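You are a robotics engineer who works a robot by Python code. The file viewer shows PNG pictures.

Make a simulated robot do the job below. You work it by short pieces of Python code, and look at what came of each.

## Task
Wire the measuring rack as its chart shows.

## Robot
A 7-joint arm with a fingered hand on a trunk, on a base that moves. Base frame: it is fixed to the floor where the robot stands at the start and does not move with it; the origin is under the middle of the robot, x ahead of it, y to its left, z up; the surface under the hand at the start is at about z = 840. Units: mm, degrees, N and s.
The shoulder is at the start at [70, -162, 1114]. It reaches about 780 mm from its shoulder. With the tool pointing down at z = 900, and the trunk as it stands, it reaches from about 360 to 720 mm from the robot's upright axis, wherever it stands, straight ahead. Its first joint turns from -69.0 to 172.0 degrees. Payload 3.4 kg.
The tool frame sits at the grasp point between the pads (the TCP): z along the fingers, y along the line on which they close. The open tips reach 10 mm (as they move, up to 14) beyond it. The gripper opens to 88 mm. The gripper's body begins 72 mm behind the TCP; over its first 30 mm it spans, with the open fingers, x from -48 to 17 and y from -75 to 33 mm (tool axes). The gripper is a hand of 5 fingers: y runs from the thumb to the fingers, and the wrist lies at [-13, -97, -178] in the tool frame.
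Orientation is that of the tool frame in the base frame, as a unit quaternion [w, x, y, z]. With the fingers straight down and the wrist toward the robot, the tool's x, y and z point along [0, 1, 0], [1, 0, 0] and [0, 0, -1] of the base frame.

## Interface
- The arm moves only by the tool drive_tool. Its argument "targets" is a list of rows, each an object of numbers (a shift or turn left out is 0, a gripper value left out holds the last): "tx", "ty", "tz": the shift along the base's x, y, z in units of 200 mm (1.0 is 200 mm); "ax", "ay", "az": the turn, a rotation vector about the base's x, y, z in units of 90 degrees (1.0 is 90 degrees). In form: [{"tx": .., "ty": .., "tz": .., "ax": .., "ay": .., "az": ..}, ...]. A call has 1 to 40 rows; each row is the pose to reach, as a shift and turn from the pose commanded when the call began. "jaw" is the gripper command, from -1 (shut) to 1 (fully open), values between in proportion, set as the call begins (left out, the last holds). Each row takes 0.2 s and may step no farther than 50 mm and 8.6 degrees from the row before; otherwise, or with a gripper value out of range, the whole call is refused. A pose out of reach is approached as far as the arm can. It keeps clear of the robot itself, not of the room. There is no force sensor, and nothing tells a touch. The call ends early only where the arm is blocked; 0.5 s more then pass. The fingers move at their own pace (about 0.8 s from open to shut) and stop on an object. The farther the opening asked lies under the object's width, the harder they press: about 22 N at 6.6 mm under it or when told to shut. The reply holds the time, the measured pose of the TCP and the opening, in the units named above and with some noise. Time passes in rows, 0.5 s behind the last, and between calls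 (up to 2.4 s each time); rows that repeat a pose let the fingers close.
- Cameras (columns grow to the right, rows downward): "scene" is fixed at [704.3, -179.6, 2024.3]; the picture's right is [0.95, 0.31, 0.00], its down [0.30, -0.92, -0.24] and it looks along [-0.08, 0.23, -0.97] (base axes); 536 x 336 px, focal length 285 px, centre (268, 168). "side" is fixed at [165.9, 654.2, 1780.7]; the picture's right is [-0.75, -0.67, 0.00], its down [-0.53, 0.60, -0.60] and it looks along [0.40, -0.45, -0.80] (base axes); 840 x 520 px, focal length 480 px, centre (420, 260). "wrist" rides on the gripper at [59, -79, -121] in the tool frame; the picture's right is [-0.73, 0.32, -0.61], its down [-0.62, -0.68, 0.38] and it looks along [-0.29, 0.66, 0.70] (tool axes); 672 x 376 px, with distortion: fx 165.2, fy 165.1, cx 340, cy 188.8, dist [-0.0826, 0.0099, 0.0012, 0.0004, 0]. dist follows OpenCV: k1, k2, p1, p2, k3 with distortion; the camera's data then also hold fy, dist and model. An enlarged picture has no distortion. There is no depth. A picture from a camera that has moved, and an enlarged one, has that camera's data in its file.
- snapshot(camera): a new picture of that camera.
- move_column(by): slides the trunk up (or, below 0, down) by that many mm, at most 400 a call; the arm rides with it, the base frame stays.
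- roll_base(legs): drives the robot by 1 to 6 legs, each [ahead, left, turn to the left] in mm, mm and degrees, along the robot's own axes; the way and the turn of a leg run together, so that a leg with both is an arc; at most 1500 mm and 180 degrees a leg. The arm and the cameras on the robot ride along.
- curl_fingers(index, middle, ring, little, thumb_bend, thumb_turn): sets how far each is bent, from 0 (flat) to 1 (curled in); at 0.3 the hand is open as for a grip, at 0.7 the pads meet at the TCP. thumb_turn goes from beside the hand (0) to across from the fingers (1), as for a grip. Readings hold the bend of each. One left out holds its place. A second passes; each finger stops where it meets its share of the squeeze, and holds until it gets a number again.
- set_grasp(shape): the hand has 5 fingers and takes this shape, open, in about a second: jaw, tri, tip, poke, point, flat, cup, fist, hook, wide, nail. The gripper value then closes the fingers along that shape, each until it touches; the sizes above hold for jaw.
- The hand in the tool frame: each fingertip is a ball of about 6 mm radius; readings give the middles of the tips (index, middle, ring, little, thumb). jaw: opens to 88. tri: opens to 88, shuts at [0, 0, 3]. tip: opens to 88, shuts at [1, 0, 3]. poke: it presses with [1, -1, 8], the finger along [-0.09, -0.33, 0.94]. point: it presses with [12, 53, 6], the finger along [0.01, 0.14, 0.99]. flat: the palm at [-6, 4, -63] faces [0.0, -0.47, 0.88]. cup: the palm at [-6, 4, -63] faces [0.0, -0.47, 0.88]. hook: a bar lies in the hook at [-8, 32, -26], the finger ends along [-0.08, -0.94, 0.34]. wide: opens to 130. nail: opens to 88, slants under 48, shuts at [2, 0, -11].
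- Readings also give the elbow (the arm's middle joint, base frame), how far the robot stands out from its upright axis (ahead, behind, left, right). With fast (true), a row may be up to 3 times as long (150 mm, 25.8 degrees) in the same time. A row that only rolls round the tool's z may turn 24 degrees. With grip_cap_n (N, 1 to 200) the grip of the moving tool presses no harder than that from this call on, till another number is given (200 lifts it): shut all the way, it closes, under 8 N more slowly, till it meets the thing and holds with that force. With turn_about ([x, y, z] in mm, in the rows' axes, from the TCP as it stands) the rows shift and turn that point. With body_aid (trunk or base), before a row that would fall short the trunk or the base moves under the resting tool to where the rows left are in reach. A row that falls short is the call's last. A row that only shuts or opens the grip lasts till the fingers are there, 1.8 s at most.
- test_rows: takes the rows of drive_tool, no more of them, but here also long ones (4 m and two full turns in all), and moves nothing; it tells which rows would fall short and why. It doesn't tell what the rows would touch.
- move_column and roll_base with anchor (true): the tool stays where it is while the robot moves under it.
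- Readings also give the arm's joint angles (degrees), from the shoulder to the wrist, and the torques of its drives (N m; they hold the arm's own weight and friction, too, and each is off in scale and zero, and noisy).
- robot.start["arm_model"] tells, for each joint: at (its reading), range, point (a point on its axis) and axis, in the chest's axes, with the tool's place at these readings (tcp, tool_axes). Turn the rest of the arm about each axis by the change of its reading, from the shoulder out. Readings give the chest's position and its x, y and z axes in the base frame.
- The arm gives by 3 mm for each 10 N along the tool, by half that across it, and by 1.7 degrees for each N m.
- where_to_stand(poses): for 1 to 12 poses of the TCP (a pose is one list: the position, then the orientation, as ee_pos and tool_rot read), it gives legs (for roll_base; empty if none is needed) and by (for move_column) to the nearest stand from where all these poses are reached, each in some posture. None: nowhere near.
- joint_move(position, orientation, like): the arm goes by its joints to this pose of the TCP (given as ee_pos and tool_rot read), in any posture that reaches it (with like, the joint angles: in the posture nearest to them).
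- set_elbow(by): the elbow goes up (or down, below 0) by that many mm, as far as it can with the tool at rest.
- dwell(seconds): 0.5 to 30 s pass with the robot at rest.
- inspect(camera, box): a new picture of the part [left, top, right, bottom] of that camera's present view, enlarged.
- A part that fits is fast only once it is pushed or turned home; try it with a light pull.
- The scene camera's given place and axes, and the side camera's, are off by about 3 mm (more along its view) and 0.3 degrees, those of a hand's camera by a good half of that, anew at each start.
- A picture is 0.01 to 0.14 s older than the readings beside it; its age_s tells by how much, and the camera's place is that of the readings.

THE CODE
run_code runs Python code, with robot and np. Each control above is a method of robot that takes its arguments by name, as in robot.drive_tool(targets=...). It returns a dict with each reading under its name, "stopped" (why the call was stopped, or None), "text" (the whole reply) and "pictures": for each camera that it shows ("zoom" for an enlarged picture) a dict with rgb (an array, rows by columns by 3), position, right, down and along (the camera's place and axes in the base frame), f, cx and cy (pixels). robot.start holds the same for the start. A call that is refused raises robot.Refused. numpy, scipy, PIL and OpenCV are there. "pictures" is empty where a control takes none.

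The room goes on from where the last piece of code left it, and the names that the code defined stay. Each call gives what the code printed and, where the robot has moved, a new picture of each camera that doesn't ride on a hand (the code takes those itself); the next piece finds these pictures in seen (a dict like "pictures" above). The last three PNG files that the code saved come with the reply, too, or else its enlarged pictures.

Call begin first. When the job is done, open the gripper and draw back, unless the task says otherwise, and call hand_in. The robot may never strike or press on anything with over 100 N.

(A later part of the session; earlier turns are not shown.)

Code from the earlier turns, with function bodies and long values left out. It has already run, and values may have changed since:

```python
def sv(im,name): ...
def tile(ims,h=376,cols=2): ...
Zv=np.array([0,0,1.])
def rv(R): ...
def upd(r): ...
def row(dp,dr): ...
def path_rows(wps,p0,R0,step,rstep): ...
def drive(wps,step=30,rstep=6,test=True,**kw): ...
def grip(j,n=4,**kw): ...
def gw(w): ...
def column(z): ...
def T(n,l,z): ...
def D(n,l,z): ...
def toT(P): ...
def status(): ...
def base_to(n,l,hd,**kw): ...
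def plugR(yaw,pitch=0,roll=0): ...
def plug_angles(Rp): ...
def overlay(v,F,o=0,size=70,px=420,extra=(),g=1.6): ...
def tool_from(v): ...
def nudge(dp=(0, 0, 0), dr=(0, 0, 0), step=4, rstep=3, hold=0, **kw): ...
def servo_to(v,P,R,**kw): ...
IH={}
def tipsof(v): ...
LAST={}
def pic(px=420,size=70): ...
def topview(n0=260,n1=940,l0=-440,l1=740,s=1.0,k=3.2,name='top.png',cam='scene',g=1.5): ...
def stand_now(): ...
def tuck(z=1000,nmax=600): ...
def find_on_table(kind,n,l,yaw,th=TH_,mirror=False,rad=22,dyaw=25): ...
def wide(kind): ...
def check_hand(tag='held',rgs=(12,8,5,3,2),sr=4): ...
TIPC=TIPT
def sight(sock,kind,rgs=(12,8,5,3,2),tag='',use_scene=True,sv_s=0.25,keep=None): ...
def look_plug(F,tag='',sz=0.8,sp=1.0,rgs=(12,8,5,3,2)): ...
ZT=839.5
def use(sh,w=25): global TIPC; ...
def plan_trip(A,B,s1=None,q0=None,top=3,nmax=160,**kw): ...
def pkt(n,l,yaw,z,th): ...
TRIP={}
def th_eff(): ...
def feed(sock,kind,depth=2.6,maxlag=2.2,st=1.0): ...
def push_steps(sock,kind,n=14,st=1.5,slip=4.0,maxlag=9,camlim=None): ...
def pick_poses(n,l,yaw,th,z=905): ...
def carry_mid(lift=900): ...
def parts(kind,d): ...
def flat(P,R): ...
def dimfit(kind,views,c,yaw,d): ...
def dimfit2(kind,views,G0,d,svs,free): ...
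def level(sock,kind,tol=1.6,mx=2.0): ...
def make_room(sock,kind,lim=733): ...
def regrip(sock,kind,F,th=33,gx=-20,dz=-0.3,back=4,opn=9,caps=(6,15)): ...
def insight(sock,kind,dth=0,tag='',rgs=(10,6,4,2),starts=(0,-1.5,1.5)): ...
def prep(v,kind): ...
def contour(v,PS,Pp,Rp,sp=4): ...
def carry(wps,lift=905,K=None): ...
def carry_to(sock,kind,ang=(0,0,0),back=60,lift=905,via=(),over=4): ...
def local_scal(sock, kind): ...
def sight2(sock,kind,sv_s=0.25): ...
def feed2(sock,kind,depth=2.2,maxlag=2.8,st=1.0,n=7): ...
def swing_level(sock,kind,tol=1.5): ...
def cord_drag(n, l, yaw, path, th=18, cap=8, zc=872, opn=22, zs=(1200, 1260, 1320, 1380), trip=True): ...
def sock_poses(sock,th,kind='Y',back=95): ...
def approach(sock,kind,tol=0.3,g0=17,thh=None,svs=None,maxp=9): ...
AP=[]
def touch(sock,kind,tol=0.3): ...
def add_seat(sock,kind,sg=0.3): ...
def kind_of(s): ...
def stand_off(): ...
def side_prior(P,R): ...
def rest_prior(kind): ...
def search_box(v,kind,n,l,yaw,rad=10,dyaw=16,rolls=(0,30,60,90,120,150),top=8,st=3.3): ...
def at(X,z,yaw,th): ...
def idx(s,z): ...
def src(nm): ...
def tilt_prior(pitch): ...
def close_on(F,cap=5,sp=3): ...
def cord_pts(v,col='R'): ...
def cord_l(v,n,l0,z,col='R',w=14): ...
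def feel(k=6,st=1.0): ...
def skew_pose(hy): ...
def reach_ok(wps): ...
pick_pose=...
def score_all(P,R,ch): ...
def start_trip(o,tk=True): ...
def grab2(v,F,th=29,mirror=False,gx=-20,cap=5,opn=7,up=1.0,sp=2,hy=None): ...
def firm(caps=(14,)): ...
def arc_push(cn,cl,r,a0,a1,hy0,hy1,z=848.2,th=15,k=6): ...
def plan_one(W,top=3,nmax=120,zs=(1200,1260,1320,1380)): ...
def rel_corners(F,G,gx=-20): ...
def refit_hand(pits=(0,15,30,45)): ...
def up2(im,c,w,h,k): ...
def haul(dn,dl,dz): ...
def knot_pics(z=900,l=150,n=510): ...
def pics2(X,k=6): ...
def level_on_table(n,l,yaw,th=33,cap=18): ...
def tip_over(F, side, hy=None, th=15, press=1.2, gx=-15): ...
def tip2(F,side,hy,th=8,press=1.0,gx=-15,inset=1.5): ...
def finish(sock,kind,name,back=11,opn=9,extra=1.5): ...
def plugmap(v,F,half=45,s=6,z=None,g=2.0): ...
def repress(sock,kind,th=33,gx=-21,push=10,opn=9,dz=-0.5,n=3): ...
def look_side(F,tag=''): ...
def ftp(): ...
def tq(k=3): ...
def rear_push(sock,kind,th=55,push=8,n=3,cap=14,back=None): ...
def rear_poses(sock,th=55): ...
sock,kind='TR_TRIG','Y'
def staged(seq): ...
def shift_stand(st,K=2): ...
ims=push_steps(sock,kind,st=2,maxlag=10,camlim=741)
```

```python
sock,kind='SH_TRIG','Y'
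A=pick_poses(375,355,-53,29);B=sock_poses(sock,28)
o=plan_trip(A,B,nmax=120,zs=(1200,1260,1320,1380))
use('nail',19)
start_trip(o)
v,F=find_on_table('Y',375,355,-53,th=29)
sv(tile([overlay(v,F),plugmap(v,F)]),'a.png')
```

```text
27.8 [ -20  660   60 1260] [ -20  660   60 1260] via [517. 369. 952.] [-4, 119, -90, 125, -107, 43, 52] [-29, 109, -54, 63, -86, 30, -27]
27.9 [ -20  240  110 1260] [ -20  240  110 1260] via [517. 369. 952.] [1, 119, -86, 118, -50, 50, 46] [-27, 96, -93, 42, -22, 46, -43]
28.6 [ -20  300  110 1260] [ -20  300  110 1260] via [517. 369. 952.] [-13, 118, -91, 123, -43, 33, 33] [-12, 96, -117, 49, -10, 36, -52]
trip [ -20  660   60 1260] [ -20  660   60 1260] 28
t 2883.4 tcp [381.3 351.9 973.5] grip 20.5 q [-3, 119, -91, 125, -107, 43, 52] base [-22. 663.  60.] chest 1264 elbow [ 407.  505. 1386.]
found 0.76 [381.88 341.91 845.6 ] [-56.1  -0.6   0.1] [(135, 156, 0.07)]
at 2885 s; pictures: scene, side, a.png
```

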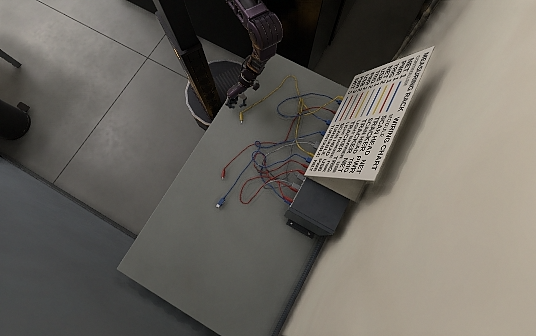

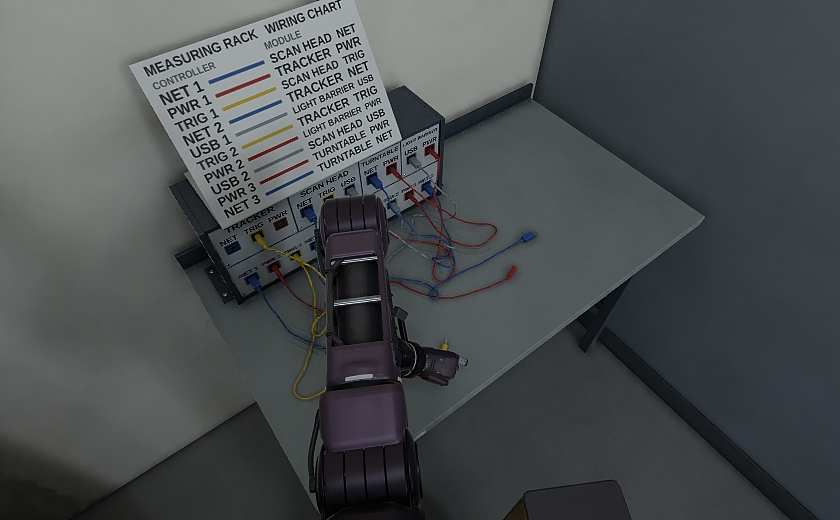

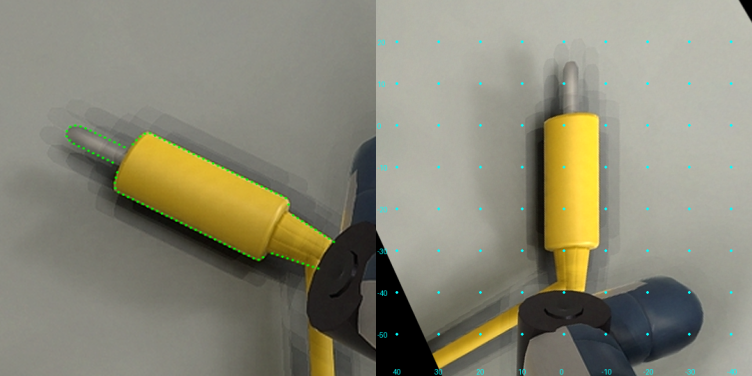

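```python
def grab3(v,F,th=29,gx=-20,cap=5,opn=7,up=0.8,sp=2,zmin=-0.5):
    kind=F['kind'];grip(gw(wide(kind)+opn),grip_cap_n=200);pp=pick_pose
    G,GR=pp(F,th,False,gx,up);p,R=tool_from(v);L=path_rows([(G+Zv*h,GR) for h in (22,12,8,4)],p,R,15,5);rows=[row(x-p,rv(y@R.T)) for x,y in L]
    t=robot.test_rows(targets=rows)['text']
    if not t.startswith('every row'): print(t);raise RuntimeError('reach')
    upd(robot.drive_tool(targets=rows));v,F=look_plug(F,'over',sp=sp);d=LAST['rel']
    if F['info'][0][0]<40 or abs(d[1])>4 or d[2]<-9: sv(overlay(v,F),'a.png');raise RuntimeError('not seen well')
    n0=F['info'][0][0];G,GR=pp(F,th,False,gx,up);servo_to(v,G,GR,step=2)
    for k in range(4):
        v,F=look_plug(F,'at',sp=sp,rgs=(10,6,4,2));d=LAST['rel']
        if F['info'][0][0]<0.6*n0 or d[2]<-up-2.6: sv(overlay(v,F,extra=tipsof(v)),'a.png');raise RuntimeError('check before closing')
        if k==3 or (d[2]>=zmin and abs(d[1])<1.0): break
        G,GR=pp(F,th,False,gx,0);e=G-tool_from(v)[0];e[2]=max(min(e[2],0),-0.9) if d[2]<zmin else 0;nudge(e,step=1,hold=1)
    return close_on(F,cap,max(sp,1.5))
r_=grab3(v,F,th=30,gx=-20);ftp()
im=[firm((11,))];ftp()
im.append(firm((15,)));ftp();print('th_eff',th_eff())
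sv(tile(r_[:1]+im[-1:]),'a.png')
```

```text
over axis from tips [18.6  1.1 -4.3] plug [382.8 343.8 846.7] [-55.9   0.1   0.2] dyaw 0.4 w 20.5 [(102, 152, 0.19)]
at axis from tips [20.2  0.3 -1.4] plug [381.9 343.2 846. ] [-56.3  -0.5   0.2] dyaw -0.6 w 20.5 [(115, 151, 0.2)]
at axis from tips [20.   0.3  0.4] plug [382.5 344.8 846.7] [-56.4   1.4  -0.1] dyaw -0.6 w 20.5 [(110, 151, 0.16)]
shut axis from tips [20.3  0.8 -0.9] plug [383.7 345.5 845.5] [-53.4   1.2  -0.2] dyaw 2.4 w 7.8 [(83, 151, 0.25)]
held axis from tips [20.3  0.9 -1.1] plug [383.8 345.  856.3] [-51.9   1.6  -0.4] dyaw 3.8 w 7.8 [(86, 152, 0.26)]
tips [ 3.4  8.  -9.8] [  1.8 -13.2 -11.9]
cap11 axis from tips [20.6  0.7 -1. ] plug [383.8 344.5 856.6] [-52.5   2.5  -0.4] dyaw 3.3 w 7.1 [(89, 152, 0.26)]
tips [  3.7   8.1 -11.3] [  1.6 -11.6 -12.1]
cap15 axis from tips [20.7  0.7 -1.1] plug [383.8 344.3 856.5] [-52.6   2.6  -0.4] dyaw 3.2 w 6.6 [(86, 152, 0.24)]
tips [  3.7   8.1 -11.3] [  1.6 -11.6 -12.1]
th_eff 27.346562233411277
at 2894 s; pictures: scene, side, a.png
```

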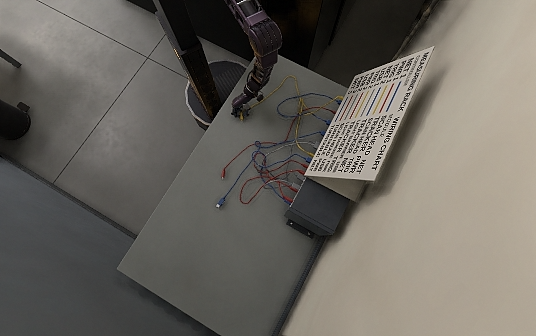

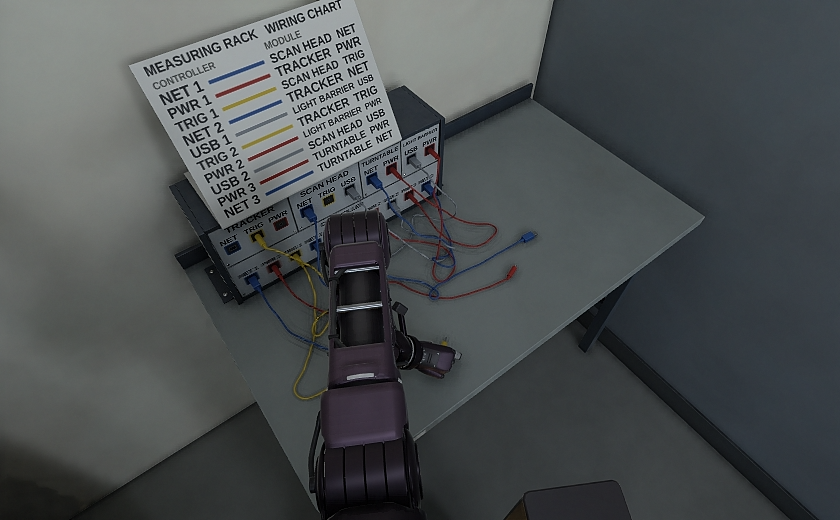

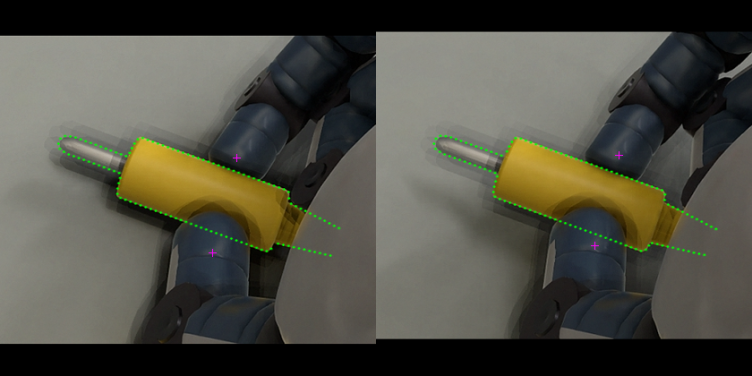

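```python
TRIP['s2']=tuple(stand_now())
drive([pkt(385,355,-50,885,31),pkt(470,385,-20,930,33),pkt(560,390,-3,985,33)],step=16,rstep=4)
IH['a2'],IH['B2']=IH['a'],IH['B'];v,F=check_hand('mid',sr=10);print('th_eff',th_eff())
if (IH['B'].T@(IH['a']-TIPC))[2]>-2.4:
    im=[carry_to(sock,kind,via=[pkt(630,388,0,1018,31)],back=60,lift=885)];print('th_eff',th_eff());status()
    tip=approach(sock,kind,thh=29,tol=0.25,maxp=7)
    sv(tile(AP[:2]+pic()),'a.png')
```

```text
mid axis from tips [20.8  0.6 -1.5] plug [582.2 391.2 984.3] [ 0.1  5.7 -0.3] dyaw 3.4 w 6.7 [(85, 152, 0.14)]
th_eff 27.025858256439633
carried axis from tips [20.9  0.3 -1.5] plug [ 675.   389.6 1019.6] [ 2.2  1.1 -0.3] dyaw 5.6 w 6.5 [(86, 151, 0.16)]
th_eff 26.248682615437424
t 2900.5 tcp [ 657.6  386.6 1010.2] grip 6.5 q [-20, 120, -69, 89, -103, 28, 0] base [-22. 663.  60.] chest 1260 elbow [ 428.  546. 1382.]
tip [-17.18  -1.04  -1.23] ang [-1.   1.7 -0.8] | hand [21.   1.7  0.8] w 6.1 | reg (48, 0.19) fit [(95, 152, 0.24), (64, 122, 0.2)] ds [-0.8 -0.5 -0.2]
tip [-16.88  -0.04   0.68] ang [-0.1  1.6 -0.6] | hand [21.   1.7  0.9] w 6.1 | reg (46, 0.18) fit [(93, 152, 0.22), (64, 122, 0.17)] ds [-0.8 -0.7 -0.3]
 tip [-3.96  0.65  0.38] ang [ 0.1  1.8 -0.5] | hand [20.9  1.7  0.9] [ 4.8  7.9 -0.5] w 6.1 | reg (26, 0.14) fit [(78, 152, 0.17)]
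 tip [-3.03 -0.68 -0.47] ang [ 0.1  1.8 -0.5] | hand [20.9  1.7  0.9] [ 4.7  7.8 -0.5] w 6.1 | reg (23, 0.12) fit [(88, 152, 0.16)]
 tip [-2.21 -1.36  0.55] ang [-2.8  3.  -0.4] | hand [21.5  1.   1.6] [ 1.8  9.  -0.1] w 6.6 | reg (23, 0.12) fit [(83, 150, 0.15)]
 tip [-3.36 -1.28  1.44] ang [-2.1  3.9 -0. ] | hand [21.2  0.3  1.9] [-0.5 10.1  0.3] w 6.7 | reg (34, 0.13) fit [(75, 150, 0.22)]
cam n 710.1 th_eff 24.9
at 2906 s; pictures: scene, side, a.png
```

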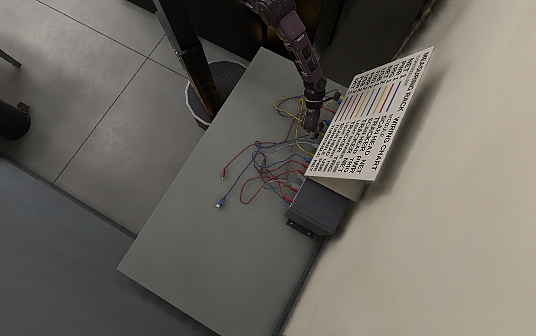

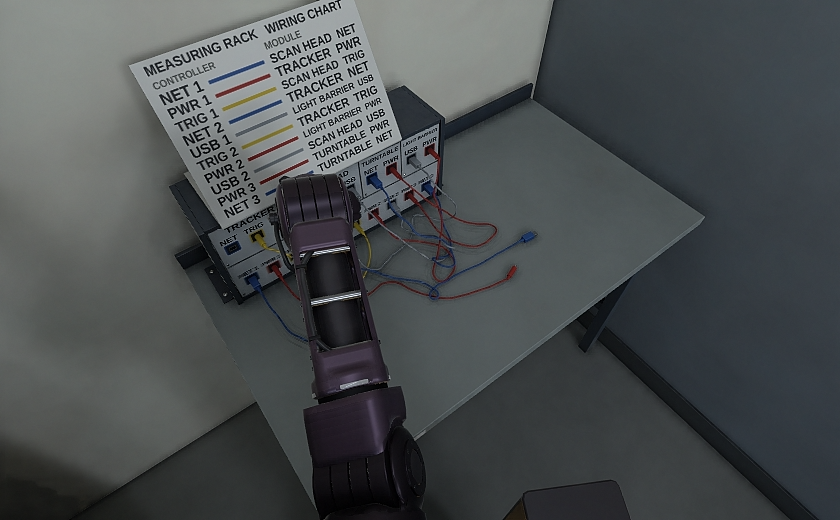

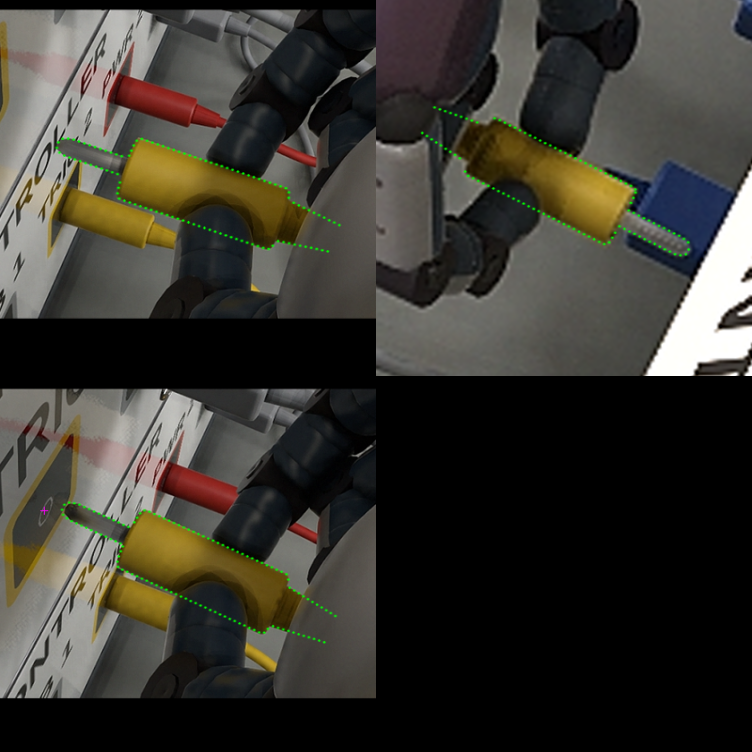

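```python
def centre(sock,kind,g=2.5,tol=0.35,n=6):
    for k in range(n):
        tip,an=sight(sock,kind,use_scene=False)
        if np.abs(tip[1:]).max()<tol and abs(tip[0]+g)<1: return True
        e=np.array([-g,0,0])-tip;nudge(D(*(e*0.8)),step=2,hold=1)
    return False
ok=centre(sock,kind)
if ok:
    touch(sock,kind)
    if np.abs(LAST['tip'][1:]).max()<0.6: ims=feed2(sock,kind,depth=3.0,maxlag=2.8)
sv(tile(pic()),'a.png')
```

```text
tip [-3.36 -1.27  1.43] ang [-2.1  3.9 -0.1] | hand [21.2  0.3  1.9] [-0.5 10.1  0.3] w 6.7 | reg (34, 0.13) fit [(74, 150, 0.23)]
 tip [-3.06 -0.66 -0.39] ang [-2.4  3.8 -0.1] | hand [21.2  0.2  1.8] [-0.8 10.   0.3] w 6.7 | reg (34, 0.15) fit [(63, 150, 0.24)]
 tip [-2.63  1.54 -1.14] ang [ 0.4  2.4 -0.3] | hand [20.7  1.1  1. ] [ 2.   8.6 -0.1] w 6.7 | reg (29, 0.14) fit [(66, 151, 0.14)]
 tip [-2.71  1.31 -0.17] ang [ 0.8  2.2 -0.2] | hand [20.6  1.2  0.9] [ 2.4  8.4 -0.2] w 6.7 | reg (30, 0.13) fit [(68, 151, 0.12)]
 tip [-2.19 -0.15  0.1 ] ang [ 0.8  2.2 -0.2] | hand [20.6  1.2  0.9] [ 2.4  8.4 -0.2] w 6.7 | reg (27, 0.15) fit [(68, 151, 0.14)]
 tip [-1.5  -0.22  0.51] ang [ 0.8  2.4 -0.2] | hand [20.6  1.3  1. ] [ 2.5  8.5 -0.2] w 6.7 | reg (26, 0.16) fit [(67, 152, 0.13)]
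 tip [-1.08  0.47 -0.53] ang [ 0.8  2.3 -0.3] | hand [20.6  1.2  0.9] [ 2.5  8.5 -0.2] w 6.7 | reg (26, 0.13) fit [(68, 152, 0.12)]
 tip [-1.22  0.01 -0.56] ang [ 0.8  2.2 -0.2] | hand [20.6  1.2  0.9] [ 2.4  8.4 -0.2] w 6.7 | reg (25, 0.13) fit [(69, 151, 0.13)]
cmd -0.2 tip [-0.2 -0.2  0. ] ang [ 0.8  2.4 -0.2] | hand [20.6  1.3  1. ] [ 2.5  8.6 -0.1] w 6.7 | reg 25 fit (68, 152, 0.13) cam 714
cmd 0.8 tip [ 0.3 -0.2  0.2] ang [ 0.9  2.3 -0.2] | hand [20.5  1.2  0.9] [ 2.5  8.5 -0.1] w 6.7 | reg 23 fit (67, 151, 0.11) cam 714
cmd 1.8 tip [1.7 0.1 0.2] ang [ 0.8  2.1 -0.1] | hand [20.4  1.2  0.7] [ 2.5  8.3 -0.1] w 6.7 | reg 20 fit (64, 151, 0.13) cam 716
cmd 2.8 tip [2.2 0.1 0.2] ang [ 1.   3.2 -0.1] | hand [20.2  1.2  1. ] [ 2.6  9.3 -0.1] w 6.7 | reg 20 fit (65, 152, 0.14) cam 717
cmd 3.8 tip [2.6 0.2 0.2] ang [ 1.5  1.7 -0.1] | hand [20.1  1.3  0.5] [ 3.1  7.8 -0.1] w 6.7 | reg 20 fit (64, 151, 0.14) cam 717
cmd 4.8 tip [3.7 0.2 0.3] ang [ 3.   1.2 -0.2] | hand [20.4  1.1  0.6] [ 4.6  7.4 -0.3] w 6.1 | reg 17 fit (71, 152, 0.17) cam 718
at 2913 s; pictures: scene, side, a.png
```

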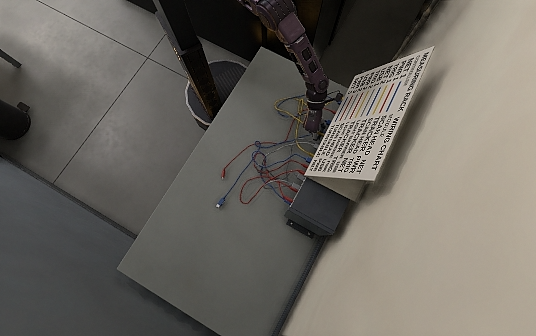

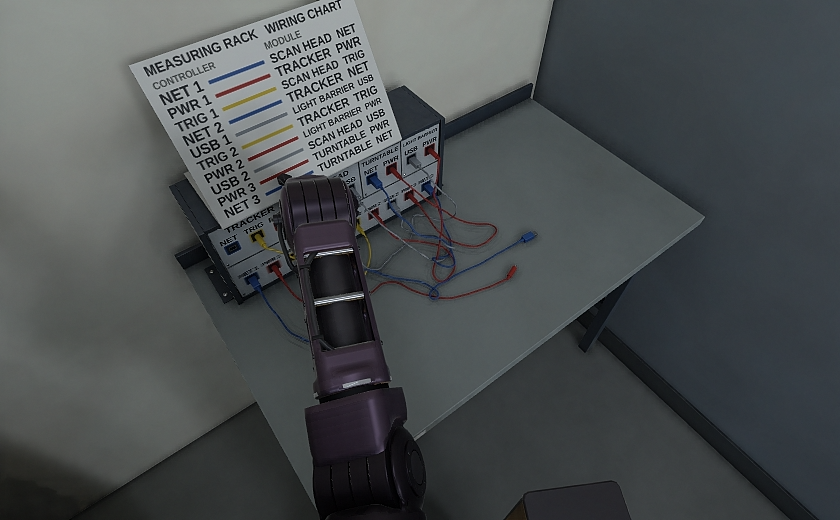

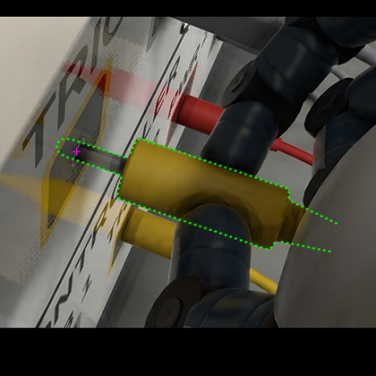

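```python
level(sock,kind,tol=1.5)
make_room(sock,kind,lim=728)
grip(-1,n=5,grip_cap_n=18); insight(sock,kind);ftp()
ims=push_steps(sock,kind,st=2,maxlag=10,camlim=741)
sv(tile(ims[-2:]+pic()),'a.png')
```

```text
level tip [3.8 0.2 0.2] ang [ 1.2  1.4 -0. ] | hand [20.1  0.8  0.4] [ 2.9  7.6 -0.1] w 5.7 | reg 14 fit (61, 151, 0.15) cam 719
pivot tip [3.8 0.1 0.2] ang [-0.2  2.   0.2] | hand [20.   0.5  0.1] [1.4 6.9 0.1] w 6.1 | reg 19 fit (60, 152, 0.14) cam 716
pivot tip [4.  0.2 0.3] ang [1.2 1.4 0.6] | hand [20.6  1.  -0.7] [3.  4.8 0. ] w 5.7 | reg 23 fit (59, 151, 0.13) cam 712
 tip [3.9 0.2 0.3] ang [-0.2  2.2  0.2] | hand [20.1  0.7 -0.7] [1.5 5.2 0.1] w 6.4 | reg 22 fit (58, 150, 0.15) cam 712
tips [  3.3   7.6 -10. ] [  2.3 -10.8 -11.8]
+2.0 tip [4.3 0.1 0.3] ang [1.1 1.5 0.2] | hand [19.4  1.  -1. ] [2.9 4.6 0. ] w 5.7 | reg 23 fit (60, 152, 0.14) cam 713
+4.0 tip [6.4 0.1 0.2] ang [0.8 0.7 0.3] | hand [19.5  0.8 -1.2] [2.5 3.9 0.1] w 5.7 | reg 20 fit (54, 151, 0.2) cam 715
+6.0 tip [7.7 0.1 0.2] ang [ 1.1 -0.6  0.3] | hand [19.4  0.9 -1.6] [ 2.8  2.5 -0. ] w 5.7 | reg 19 fit (49, 151, 0.23) cam 717
+8.0 tip [8.3 0.1 0.2] ang [1.2 0.2 0.2] | hand [18.9  0.9 -1.4] [ 2.9  3.3 -0. ] w 5.8 | reg 18 fit (47, 151, 0.16) cam 718
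+10.0 tip [8.8 0.1 0.2] ang [ 1.4 -0.2  0.2] | hand [18.1  0.9 -1.5] [ 3.1  2.9 -0.1] w 5.9 | reg 10 fit (46, 151, 0.14) cam 719
+12.0 tip [9.1 0.2 0.3] ang [2.3 0.9 0.1] | hand [17.7  1.1 -1.2] [ 4.1  4.  -0.2] w 6.0 | reg 9 fit (44, 153, 0.14) cam 720
+14.0 tip [12.2  0.6  0.2] ang [ 2.   0.6 -0.1] | hand [17.6  1.2 -1.2] [ 3.9  3.6 -0.2] w 5.7 | reg 0 fit (36, 153, 0.15) cam 723
+16.0 tip [11.9  0.6  0.1] ang [2.5 1.  0. ] | hand [16.2  1.3 -0.9] [ 4.2  4.2 -0.2] w 5.7 | reg 0 fit (25, 152, 0.21) cam 724
+18.0 tip [13.3  0.6  0.1] ang [2.2 0.8 0. ] | hand [17.4  1.4 -0.8] [ 4.   3.9 -0.2] w 5.8 | reg 0 fit (25, 153, 0.08) cam 724
at 2924 s; pictures: scene, side, a.png
```

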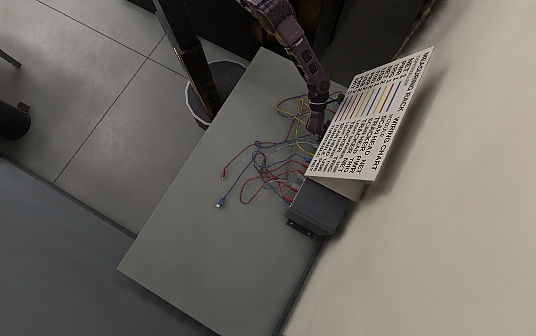

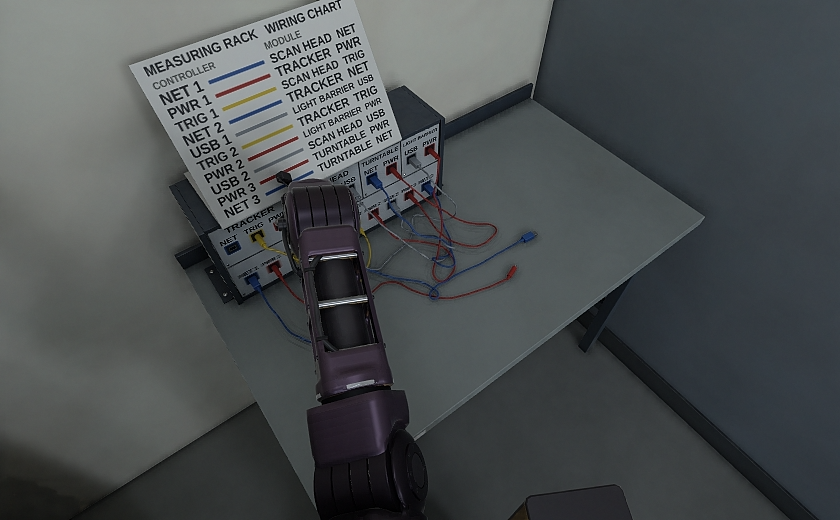

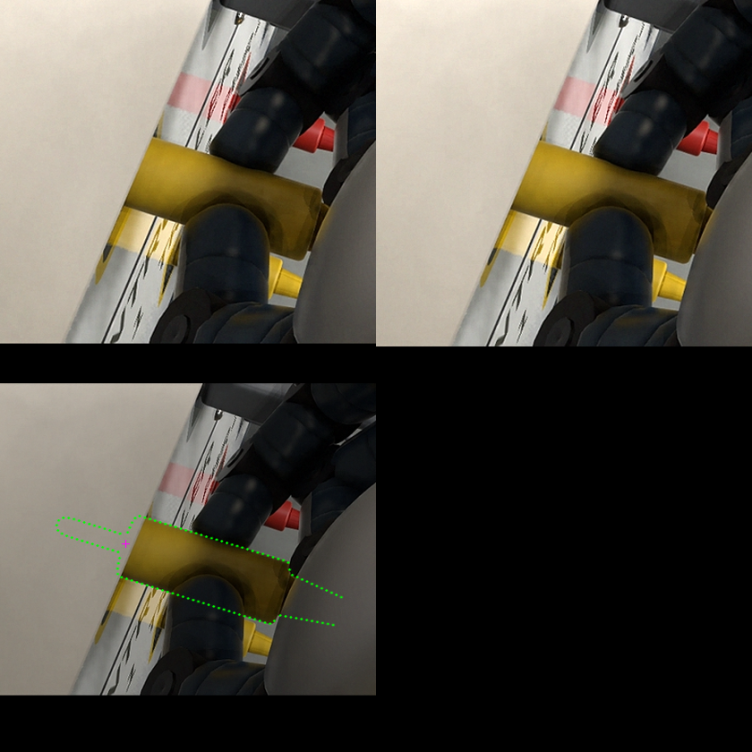

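```python
try:
    im=finish(sock,kind,'Y1',back=12.5,extra=0.5,opn=8)
    sv(tile(im),'a.png')
    tuck(1000,600);column(1400); base_to(-250,660,75); topview(270,930,-400,720,s=1.0,k=3.5,name='b.png'); status()
except RuntimeError as e: print(e)
```

```text
pull tip [13.4  0.2  0.3] ang [-0.   2.3  0.1] | hand [21.3  0.4 -1.1] [ 1.6  5.5 -0. ] w 5.5 | reg 6 fit (33, 151, 0.18) cam 720
press tip [13.2  0.4 -0.1] ang [ 2.4  2.7 -0.1] | hand [18.   0.8 -2. ] [ 4.2  5.8 -0.3] w 6.1 | reg 0 fit (29, 152, 0.17) cam 724
SH_TRIG: gap 0.22 ang [-0.   1.1 -0.1] reg (28, 0.17) fit [(77, 154, 0.11)]
t 2941.4 tcp [ 420.8  547.2 1187.6] grip 20.9 q [-6, 129, -81, 110, -133, 33, 27] base [-245.  655.   75.] chest 1398 elbow [ 181.  638. 1571.]
at 2941 s; pictures: scene, side, a.png, b.png
```

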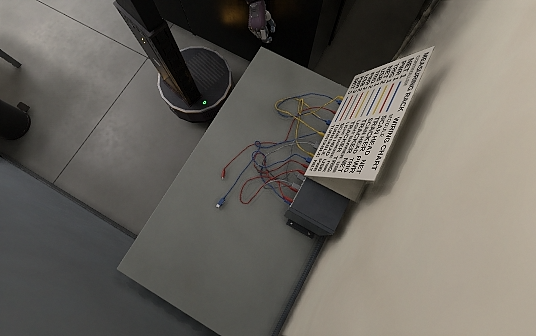

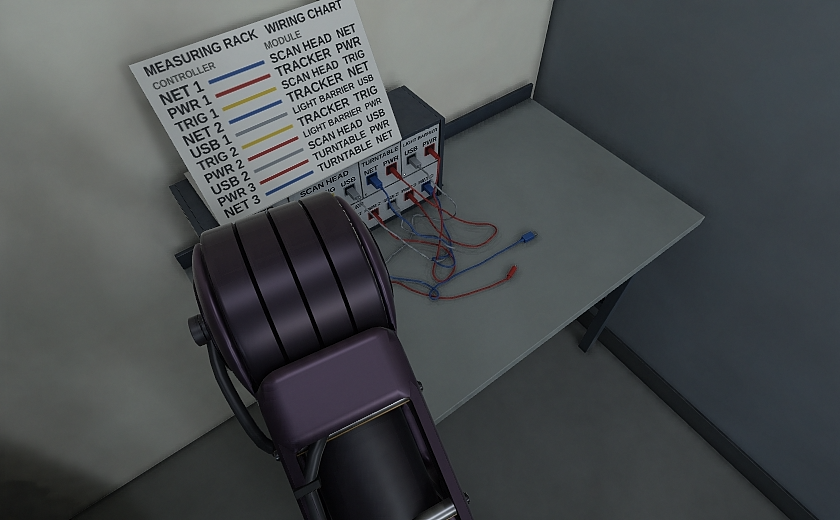

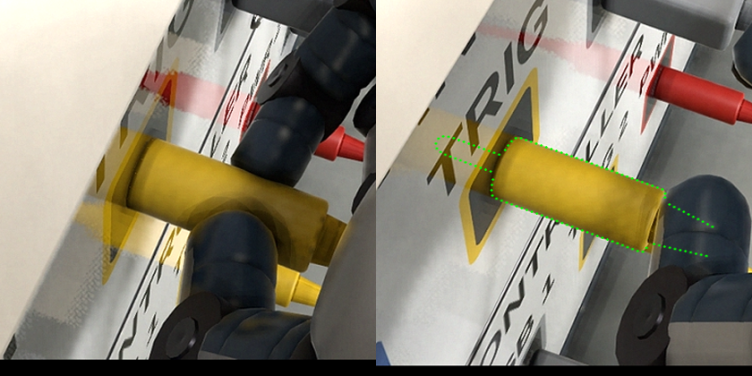

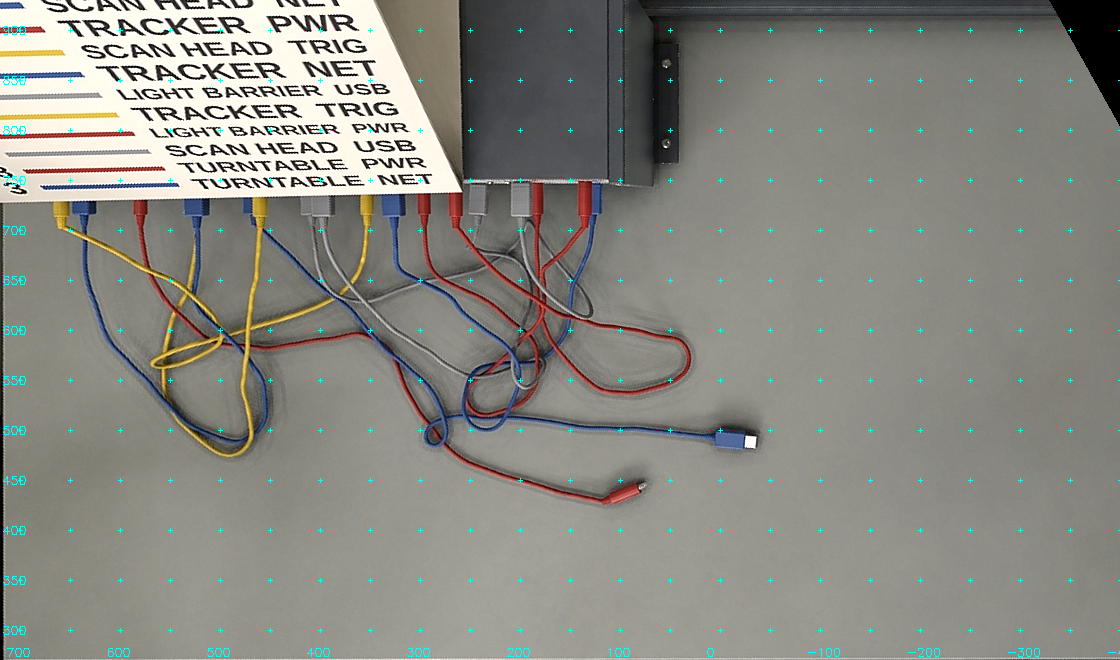

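```python
topview(440,660,170,420,s=0.25,k=6,name='b.png')
sock,kind='TR_NET','B'
A=pick_poses(490,-25,-95,29);B=sock_poses(sock,28)
o=plan_trip(A,B,nmax=150,zs=(1200,1260,1320,1380),top=5)
```

```text
28.6 [  95    0   90 1260] [ -20  540   90 1260] via [630.  21. 952.] [-5, 118, -90, 113, -21, 49, 34] [-27, 109, -57, 64, -73, 49, -16]
28.8 [  95  120   75 1260] [ -20  718   75 1260] via [630.  -8. 952.] [0, 118, -90, 113, -40, 50, 38] [-6, 109, -68, 72, -94, 45, -13]
29.1 [  95  120   75 1320] [ -20  718   75 1320] via [630.  -8. 952.] [-25, 108, -73, 106, -29, 42, 32] [-29, 102, -51, 65, -94, 41, -9]
27.7 [  95  180   75 1260] [ -20  660   75 1260] via [630.  51. 952.] [-24, 116, -89, 108, -15, 41, 8] [-24, 111, -49, 73, -91, 49, -11]
28.8 [  95    0   90 1260] [ -20  600   90 1260] via [630.  -9. 952.] [-5, 118, -90, 113, -21, 49, 34] [-5, 108, -79, 67, -78, 44, -16]
at 2941 s; pictures: b.png
```

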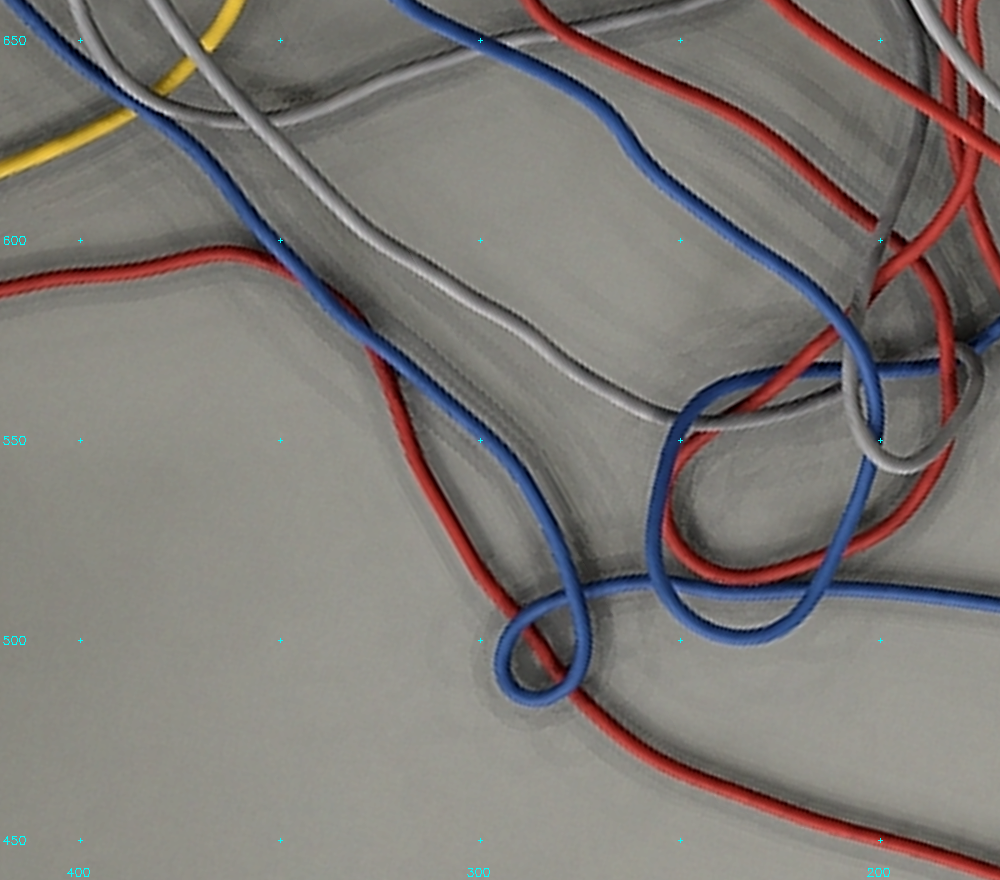

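```python
use('nail',24)
start_trip(o[1:])
v,F=find_on_table('B',490,-25,-95,th=29)
sv(tile([overlay(v,F),plugmap(v,F)]),'a.png')
```

```text
trip [  95  120   75 1260] [ -20  718   75 1260] 29
t 2952.0 tcp [490.4 -33.  974.6] grip 24.3 q [-1, 118, -90, 113, -39, 49, 37] base [ 92. 120.  75.] chest 1262 elbow [ 546.   71. 1384.]
found 0.66 [489.75 -24.08 846.25] [-96.3  -1.9   1. ] [(126, 197, 0.11)]
at 2953 s; pictures: scene, side, a.png
```

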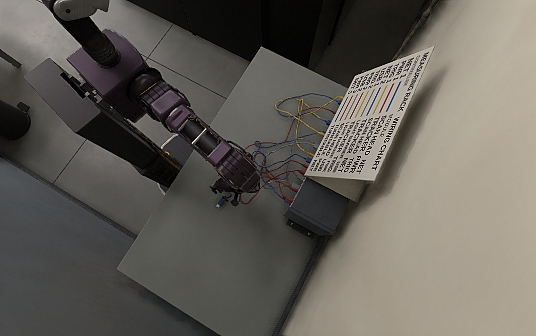

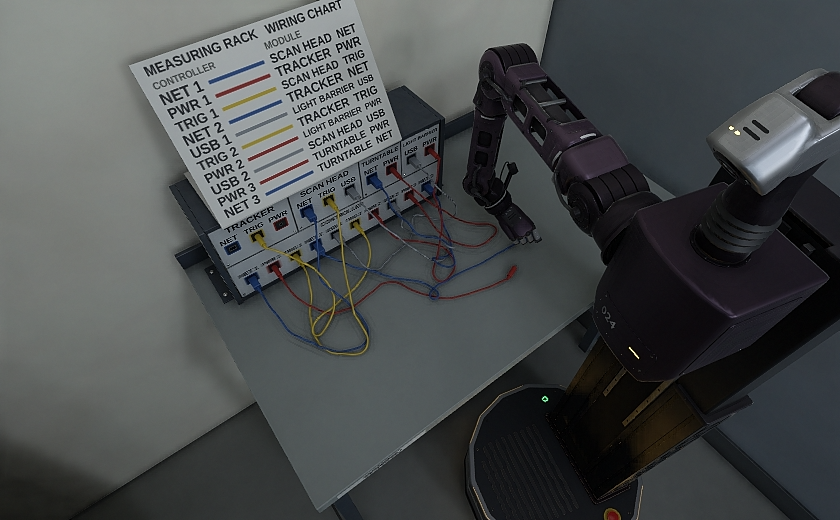

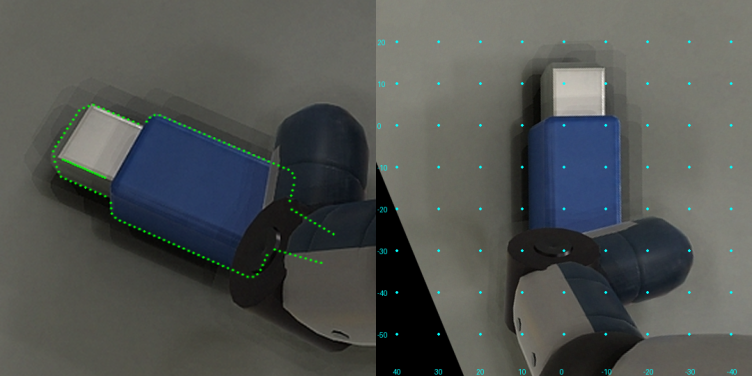

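```python
r_=grab2(v,F,th=31,gx=-20,up=0.5);ftp()
im=[firm((10,))];ftp()
im.append(firm((14,)));ftp();print('th_eff',th_eff())
sv(tile(r_[:1]+im[-1:]),'a.png')
```

```text
over axis from tips [20.4  0.9 -4.2] plug [489.8 -24.3 844.4] [-97.   -2.2   0.6] dyaw -0.9 w 24.3 [(123, 193, 0.12)]
at axis from tips [20.4  0.2 -1.3] plug [490.  -24.5 847.4] [-96.4   0.3   0.7] dyaw 0.9 w 24.3 [(112, 192, 0.14)]
shut axis from tips [20.5 -0.1 -1.2] plug [490.4 -24.6 847.4] [-94.4   0.4   1.4] dyaw 2.9 w 12.8 [(112, 193, 0.17)]
held axis from tips [20.5  0.2 -0.8] plug [490.3 -22.9 856. ] [-94.9   0.1   1.6] dyaw 2.4 w 12.8 [(107, 192, 0.22)]
tips [  2.6  11.9 -10.8] [  2.  -14.1 -12. ]
cap10 axis from tips [20.6  0.8 -0.5] plug [489.4 -23.5 855.7] [-98.   -2.6   2.2] dyaw -0.7 w 11.6 [(112, 193, 0.18)]
tips [  1.9  10.6 -11. ] [  1.3 -14.9 -11. ]
cap14 axis from tips [21.8  0.9  1.2] plug [491.7 -24.8 855.4] [-91.9  -7.7   1. ] dyaw 5.4 w 9.3 [(92, 193, 0.33)]
tips [ 6.9 10.3 -9.8] [  0.9 -14.3 -12.1]
th_eff 38.895135641281115
at 2963 s; pictures: scene, side, a.png
```

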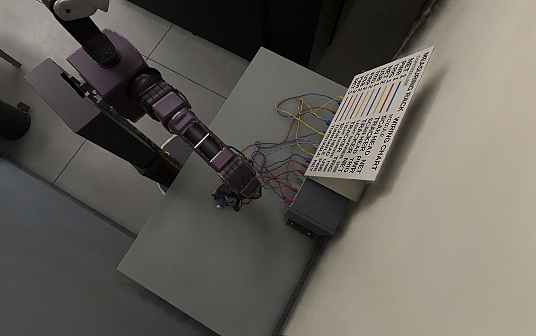

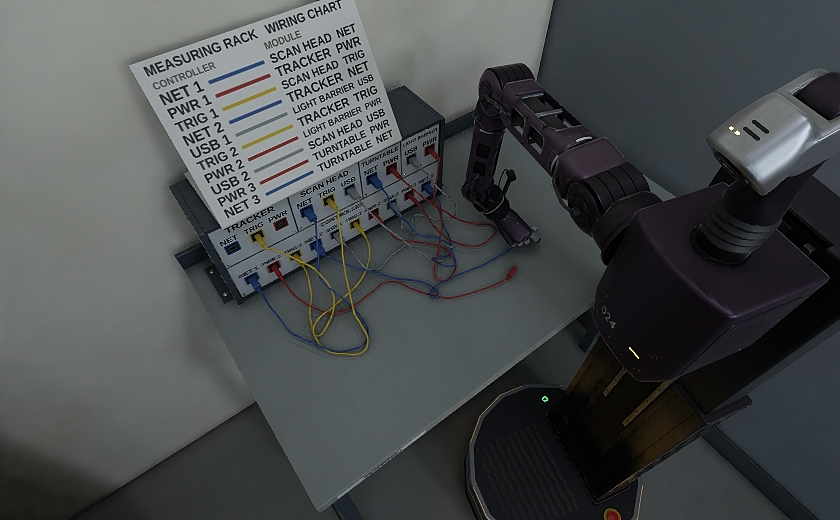

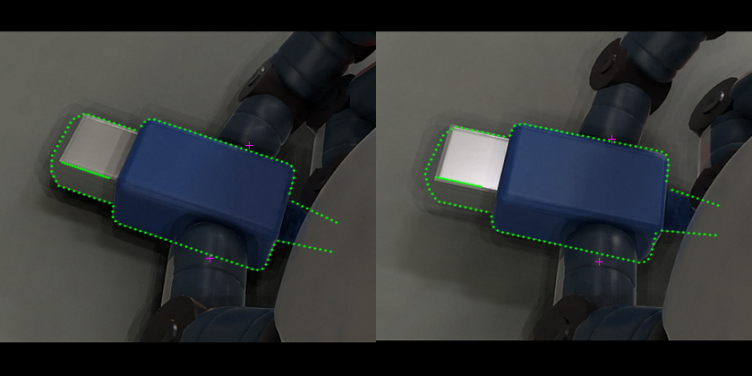

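```python
for k in range(2):
    upd(robot.dwell(seconds=1.5));ftp();IH['a2'],IH['B2']=IH['a'],IH['B'];v,F=check_hand(sr=10);print('th_eff',th_eff())
sv(overlay(v,F,extra=tipsof(v)),'a.png')
```

```text
tips [ 6.9 10.3 -9.8] [  0.9 -14.3 -12.1]
held axis from tips [21.7  1.2  1.6] plug [491.7 -24.7 855.6] [-92.2  -8.1   0.9] dyaw 5.1 w 9.3 [(90, 191, 0.33)]
th_eff 39.32915887190439
tips [ 6.9 10.3 -9.8] [  0.9 -14.3 -12.1]
held axis from tips [22.1  1.3  1.8] plug [491.3 -25.1 856.2] [-93.5  -7.1   1.9] dyaw 3.7 w 9.4 [(94, 191, 0.33)]
th_eff 38.342924134797535
at 2966 s; pictures: scene, side, a.png
```

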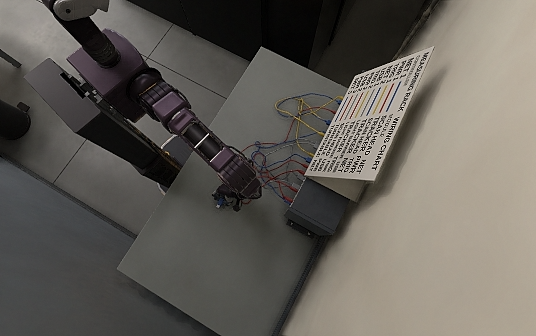

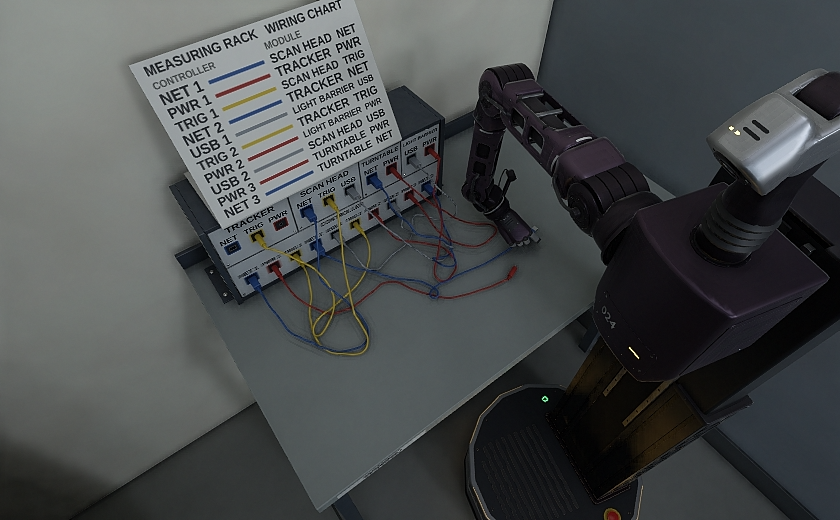

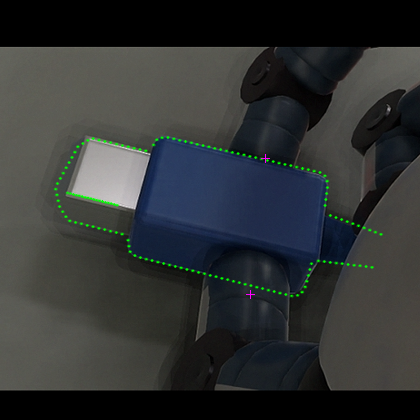

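```python
grip(-1,n=2,grip_cap_n=5)
nudge([0,0,-8.5],step=2);grip(gw(wide('B')+8),n=4,grip_cap_n=200);nudge([0,0,6],step=3)
F['P']=T(*toT(F['P'])[:2],ZT+6.8);F['R']=plugR(plug_angles(F['R'])[0])
v,F=look_plug(F,'open',sp=2,rgs=(16,12,8,5,3,2))
if F['info'][0][0]>70:
    r_=grab2(v,F,th=31,gx=-19.5,up=0.3);ftp()
    im=[firm((10,))];ftp();print('th_eff',th_eff())
    sv(tile(r_[:1]+im[-1:]),'a.png')
else: sv(overlay(v,F),'a.png')
```

```text
open axis from tips [20.1  0.2 -8.2] plug [491.6 -24.2 846. ] [-93.8  -1.3   0.7] dyaw 3.4 w 24.1 [(123, 193, 0.11)]
over axis from tips [19.9  0.5 -3.9] plug [491.3 -24.2 846.1] [-93.8  -1.1   0.7] dyaw -0.1 w 24.1 [(121, 194, 0.12)]
at axis from tips [20.4 -0.2 -1.1] plug [492.9 -25.8 846.7] [-93.7   0.3   1.2] dyaw -0.0 w 24.1 [(116, 191, 0.16)]
shut axis from tips [20.5  0.4 -0.9] plug [492.9 -26.1 846.6] [-93.7  -0.1   1.8] dyaw 0.0 w 12.4 [(109, 191, 0.16)]
held axis from tips [20.5  0.6 -0.7] plug [493.  -25.2 855.6] [-94.   -0.7   2.2] dyaw -0.3 w 12.4 [(110, 192, 0.17)]
tips [ 2.3 11.5 -9.9] [  2.5 -14.9 -12.6]
cap10 axis from tips [20.6  0.9 -0.7] plug [493.5 -25.4 854.9] [-93.8  -2.2   1.7] dyaw -0.0 w 11.3 [(111, 193, 0.13)]
tips [ 2.3 11.5 -9.9] [  1.8 -15.4 -11.8]
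th_eff 33.24729619107376
at 2979 s; pictures: scene, side, a.png
```

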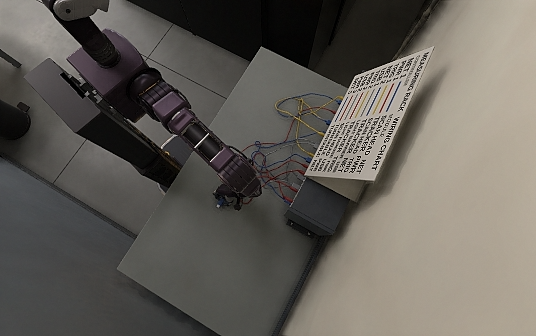

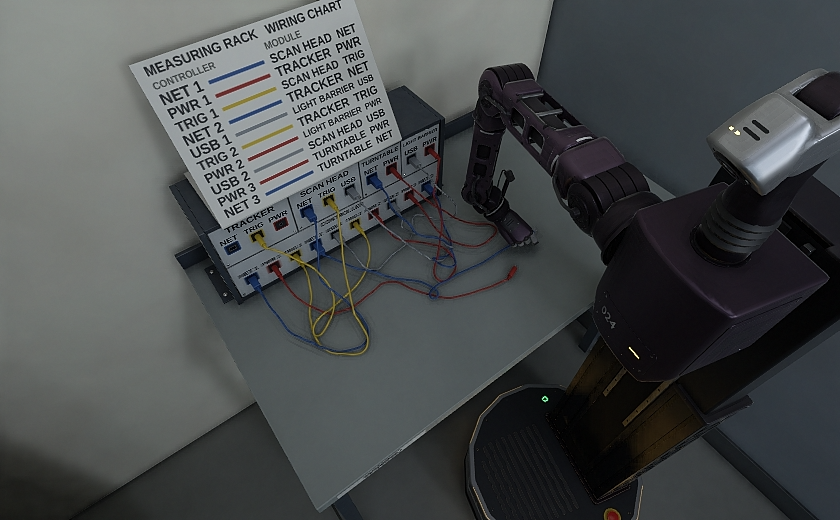

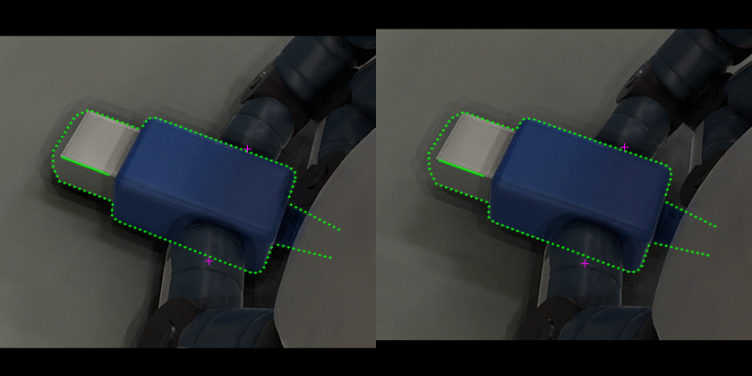

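```python
firm((12,));ftp()
drive([pkt(490,5,-92,890,31),pkt(485,20,-85,930,32)],step=12,rstep=4)
base_to(-20,120,75);status()
IH['a2'],IH['B2']=IH['a'],IH['B'];v,F=check_hand('back',sr=10);ftp();print('th_eff',th_eff())
topview(300,750,-100,500,s=0.6,k=5,name='b.png')
```

```text
cap12 axis from tips [20.6  0.9 -0.7] plug [493.2 -25.5 855.1] [-94.5  -1.7   2.1] dyaw -0.7 w 11.3 [(113, 193, 0.13)]
tips [ 2.3 11.5 -9.9] [  1.8 -15.4 -11.8]
t 2983.8 tcp [372.5  14.8 919.3] grip 11.2 q [-7, 107, -71, 114, -60, 52, 62] base [-17. 116.  75.] chest 1262 elbow [ 455.   83. 1326.]
back axis from tips [20.7  0.9 -0.7] plug [375.8  -0.1 927.8] [-87.1  -0.6   2.8] dyaw -2.0 w 11.2 [(118, 193, 0.16)]
tips [  3.3  10.2 -10. ] [  1.8 -15.4 -11.8]
th_eff 32.69044898962872
at 2984 s; pictures: scene, side, b.png
```

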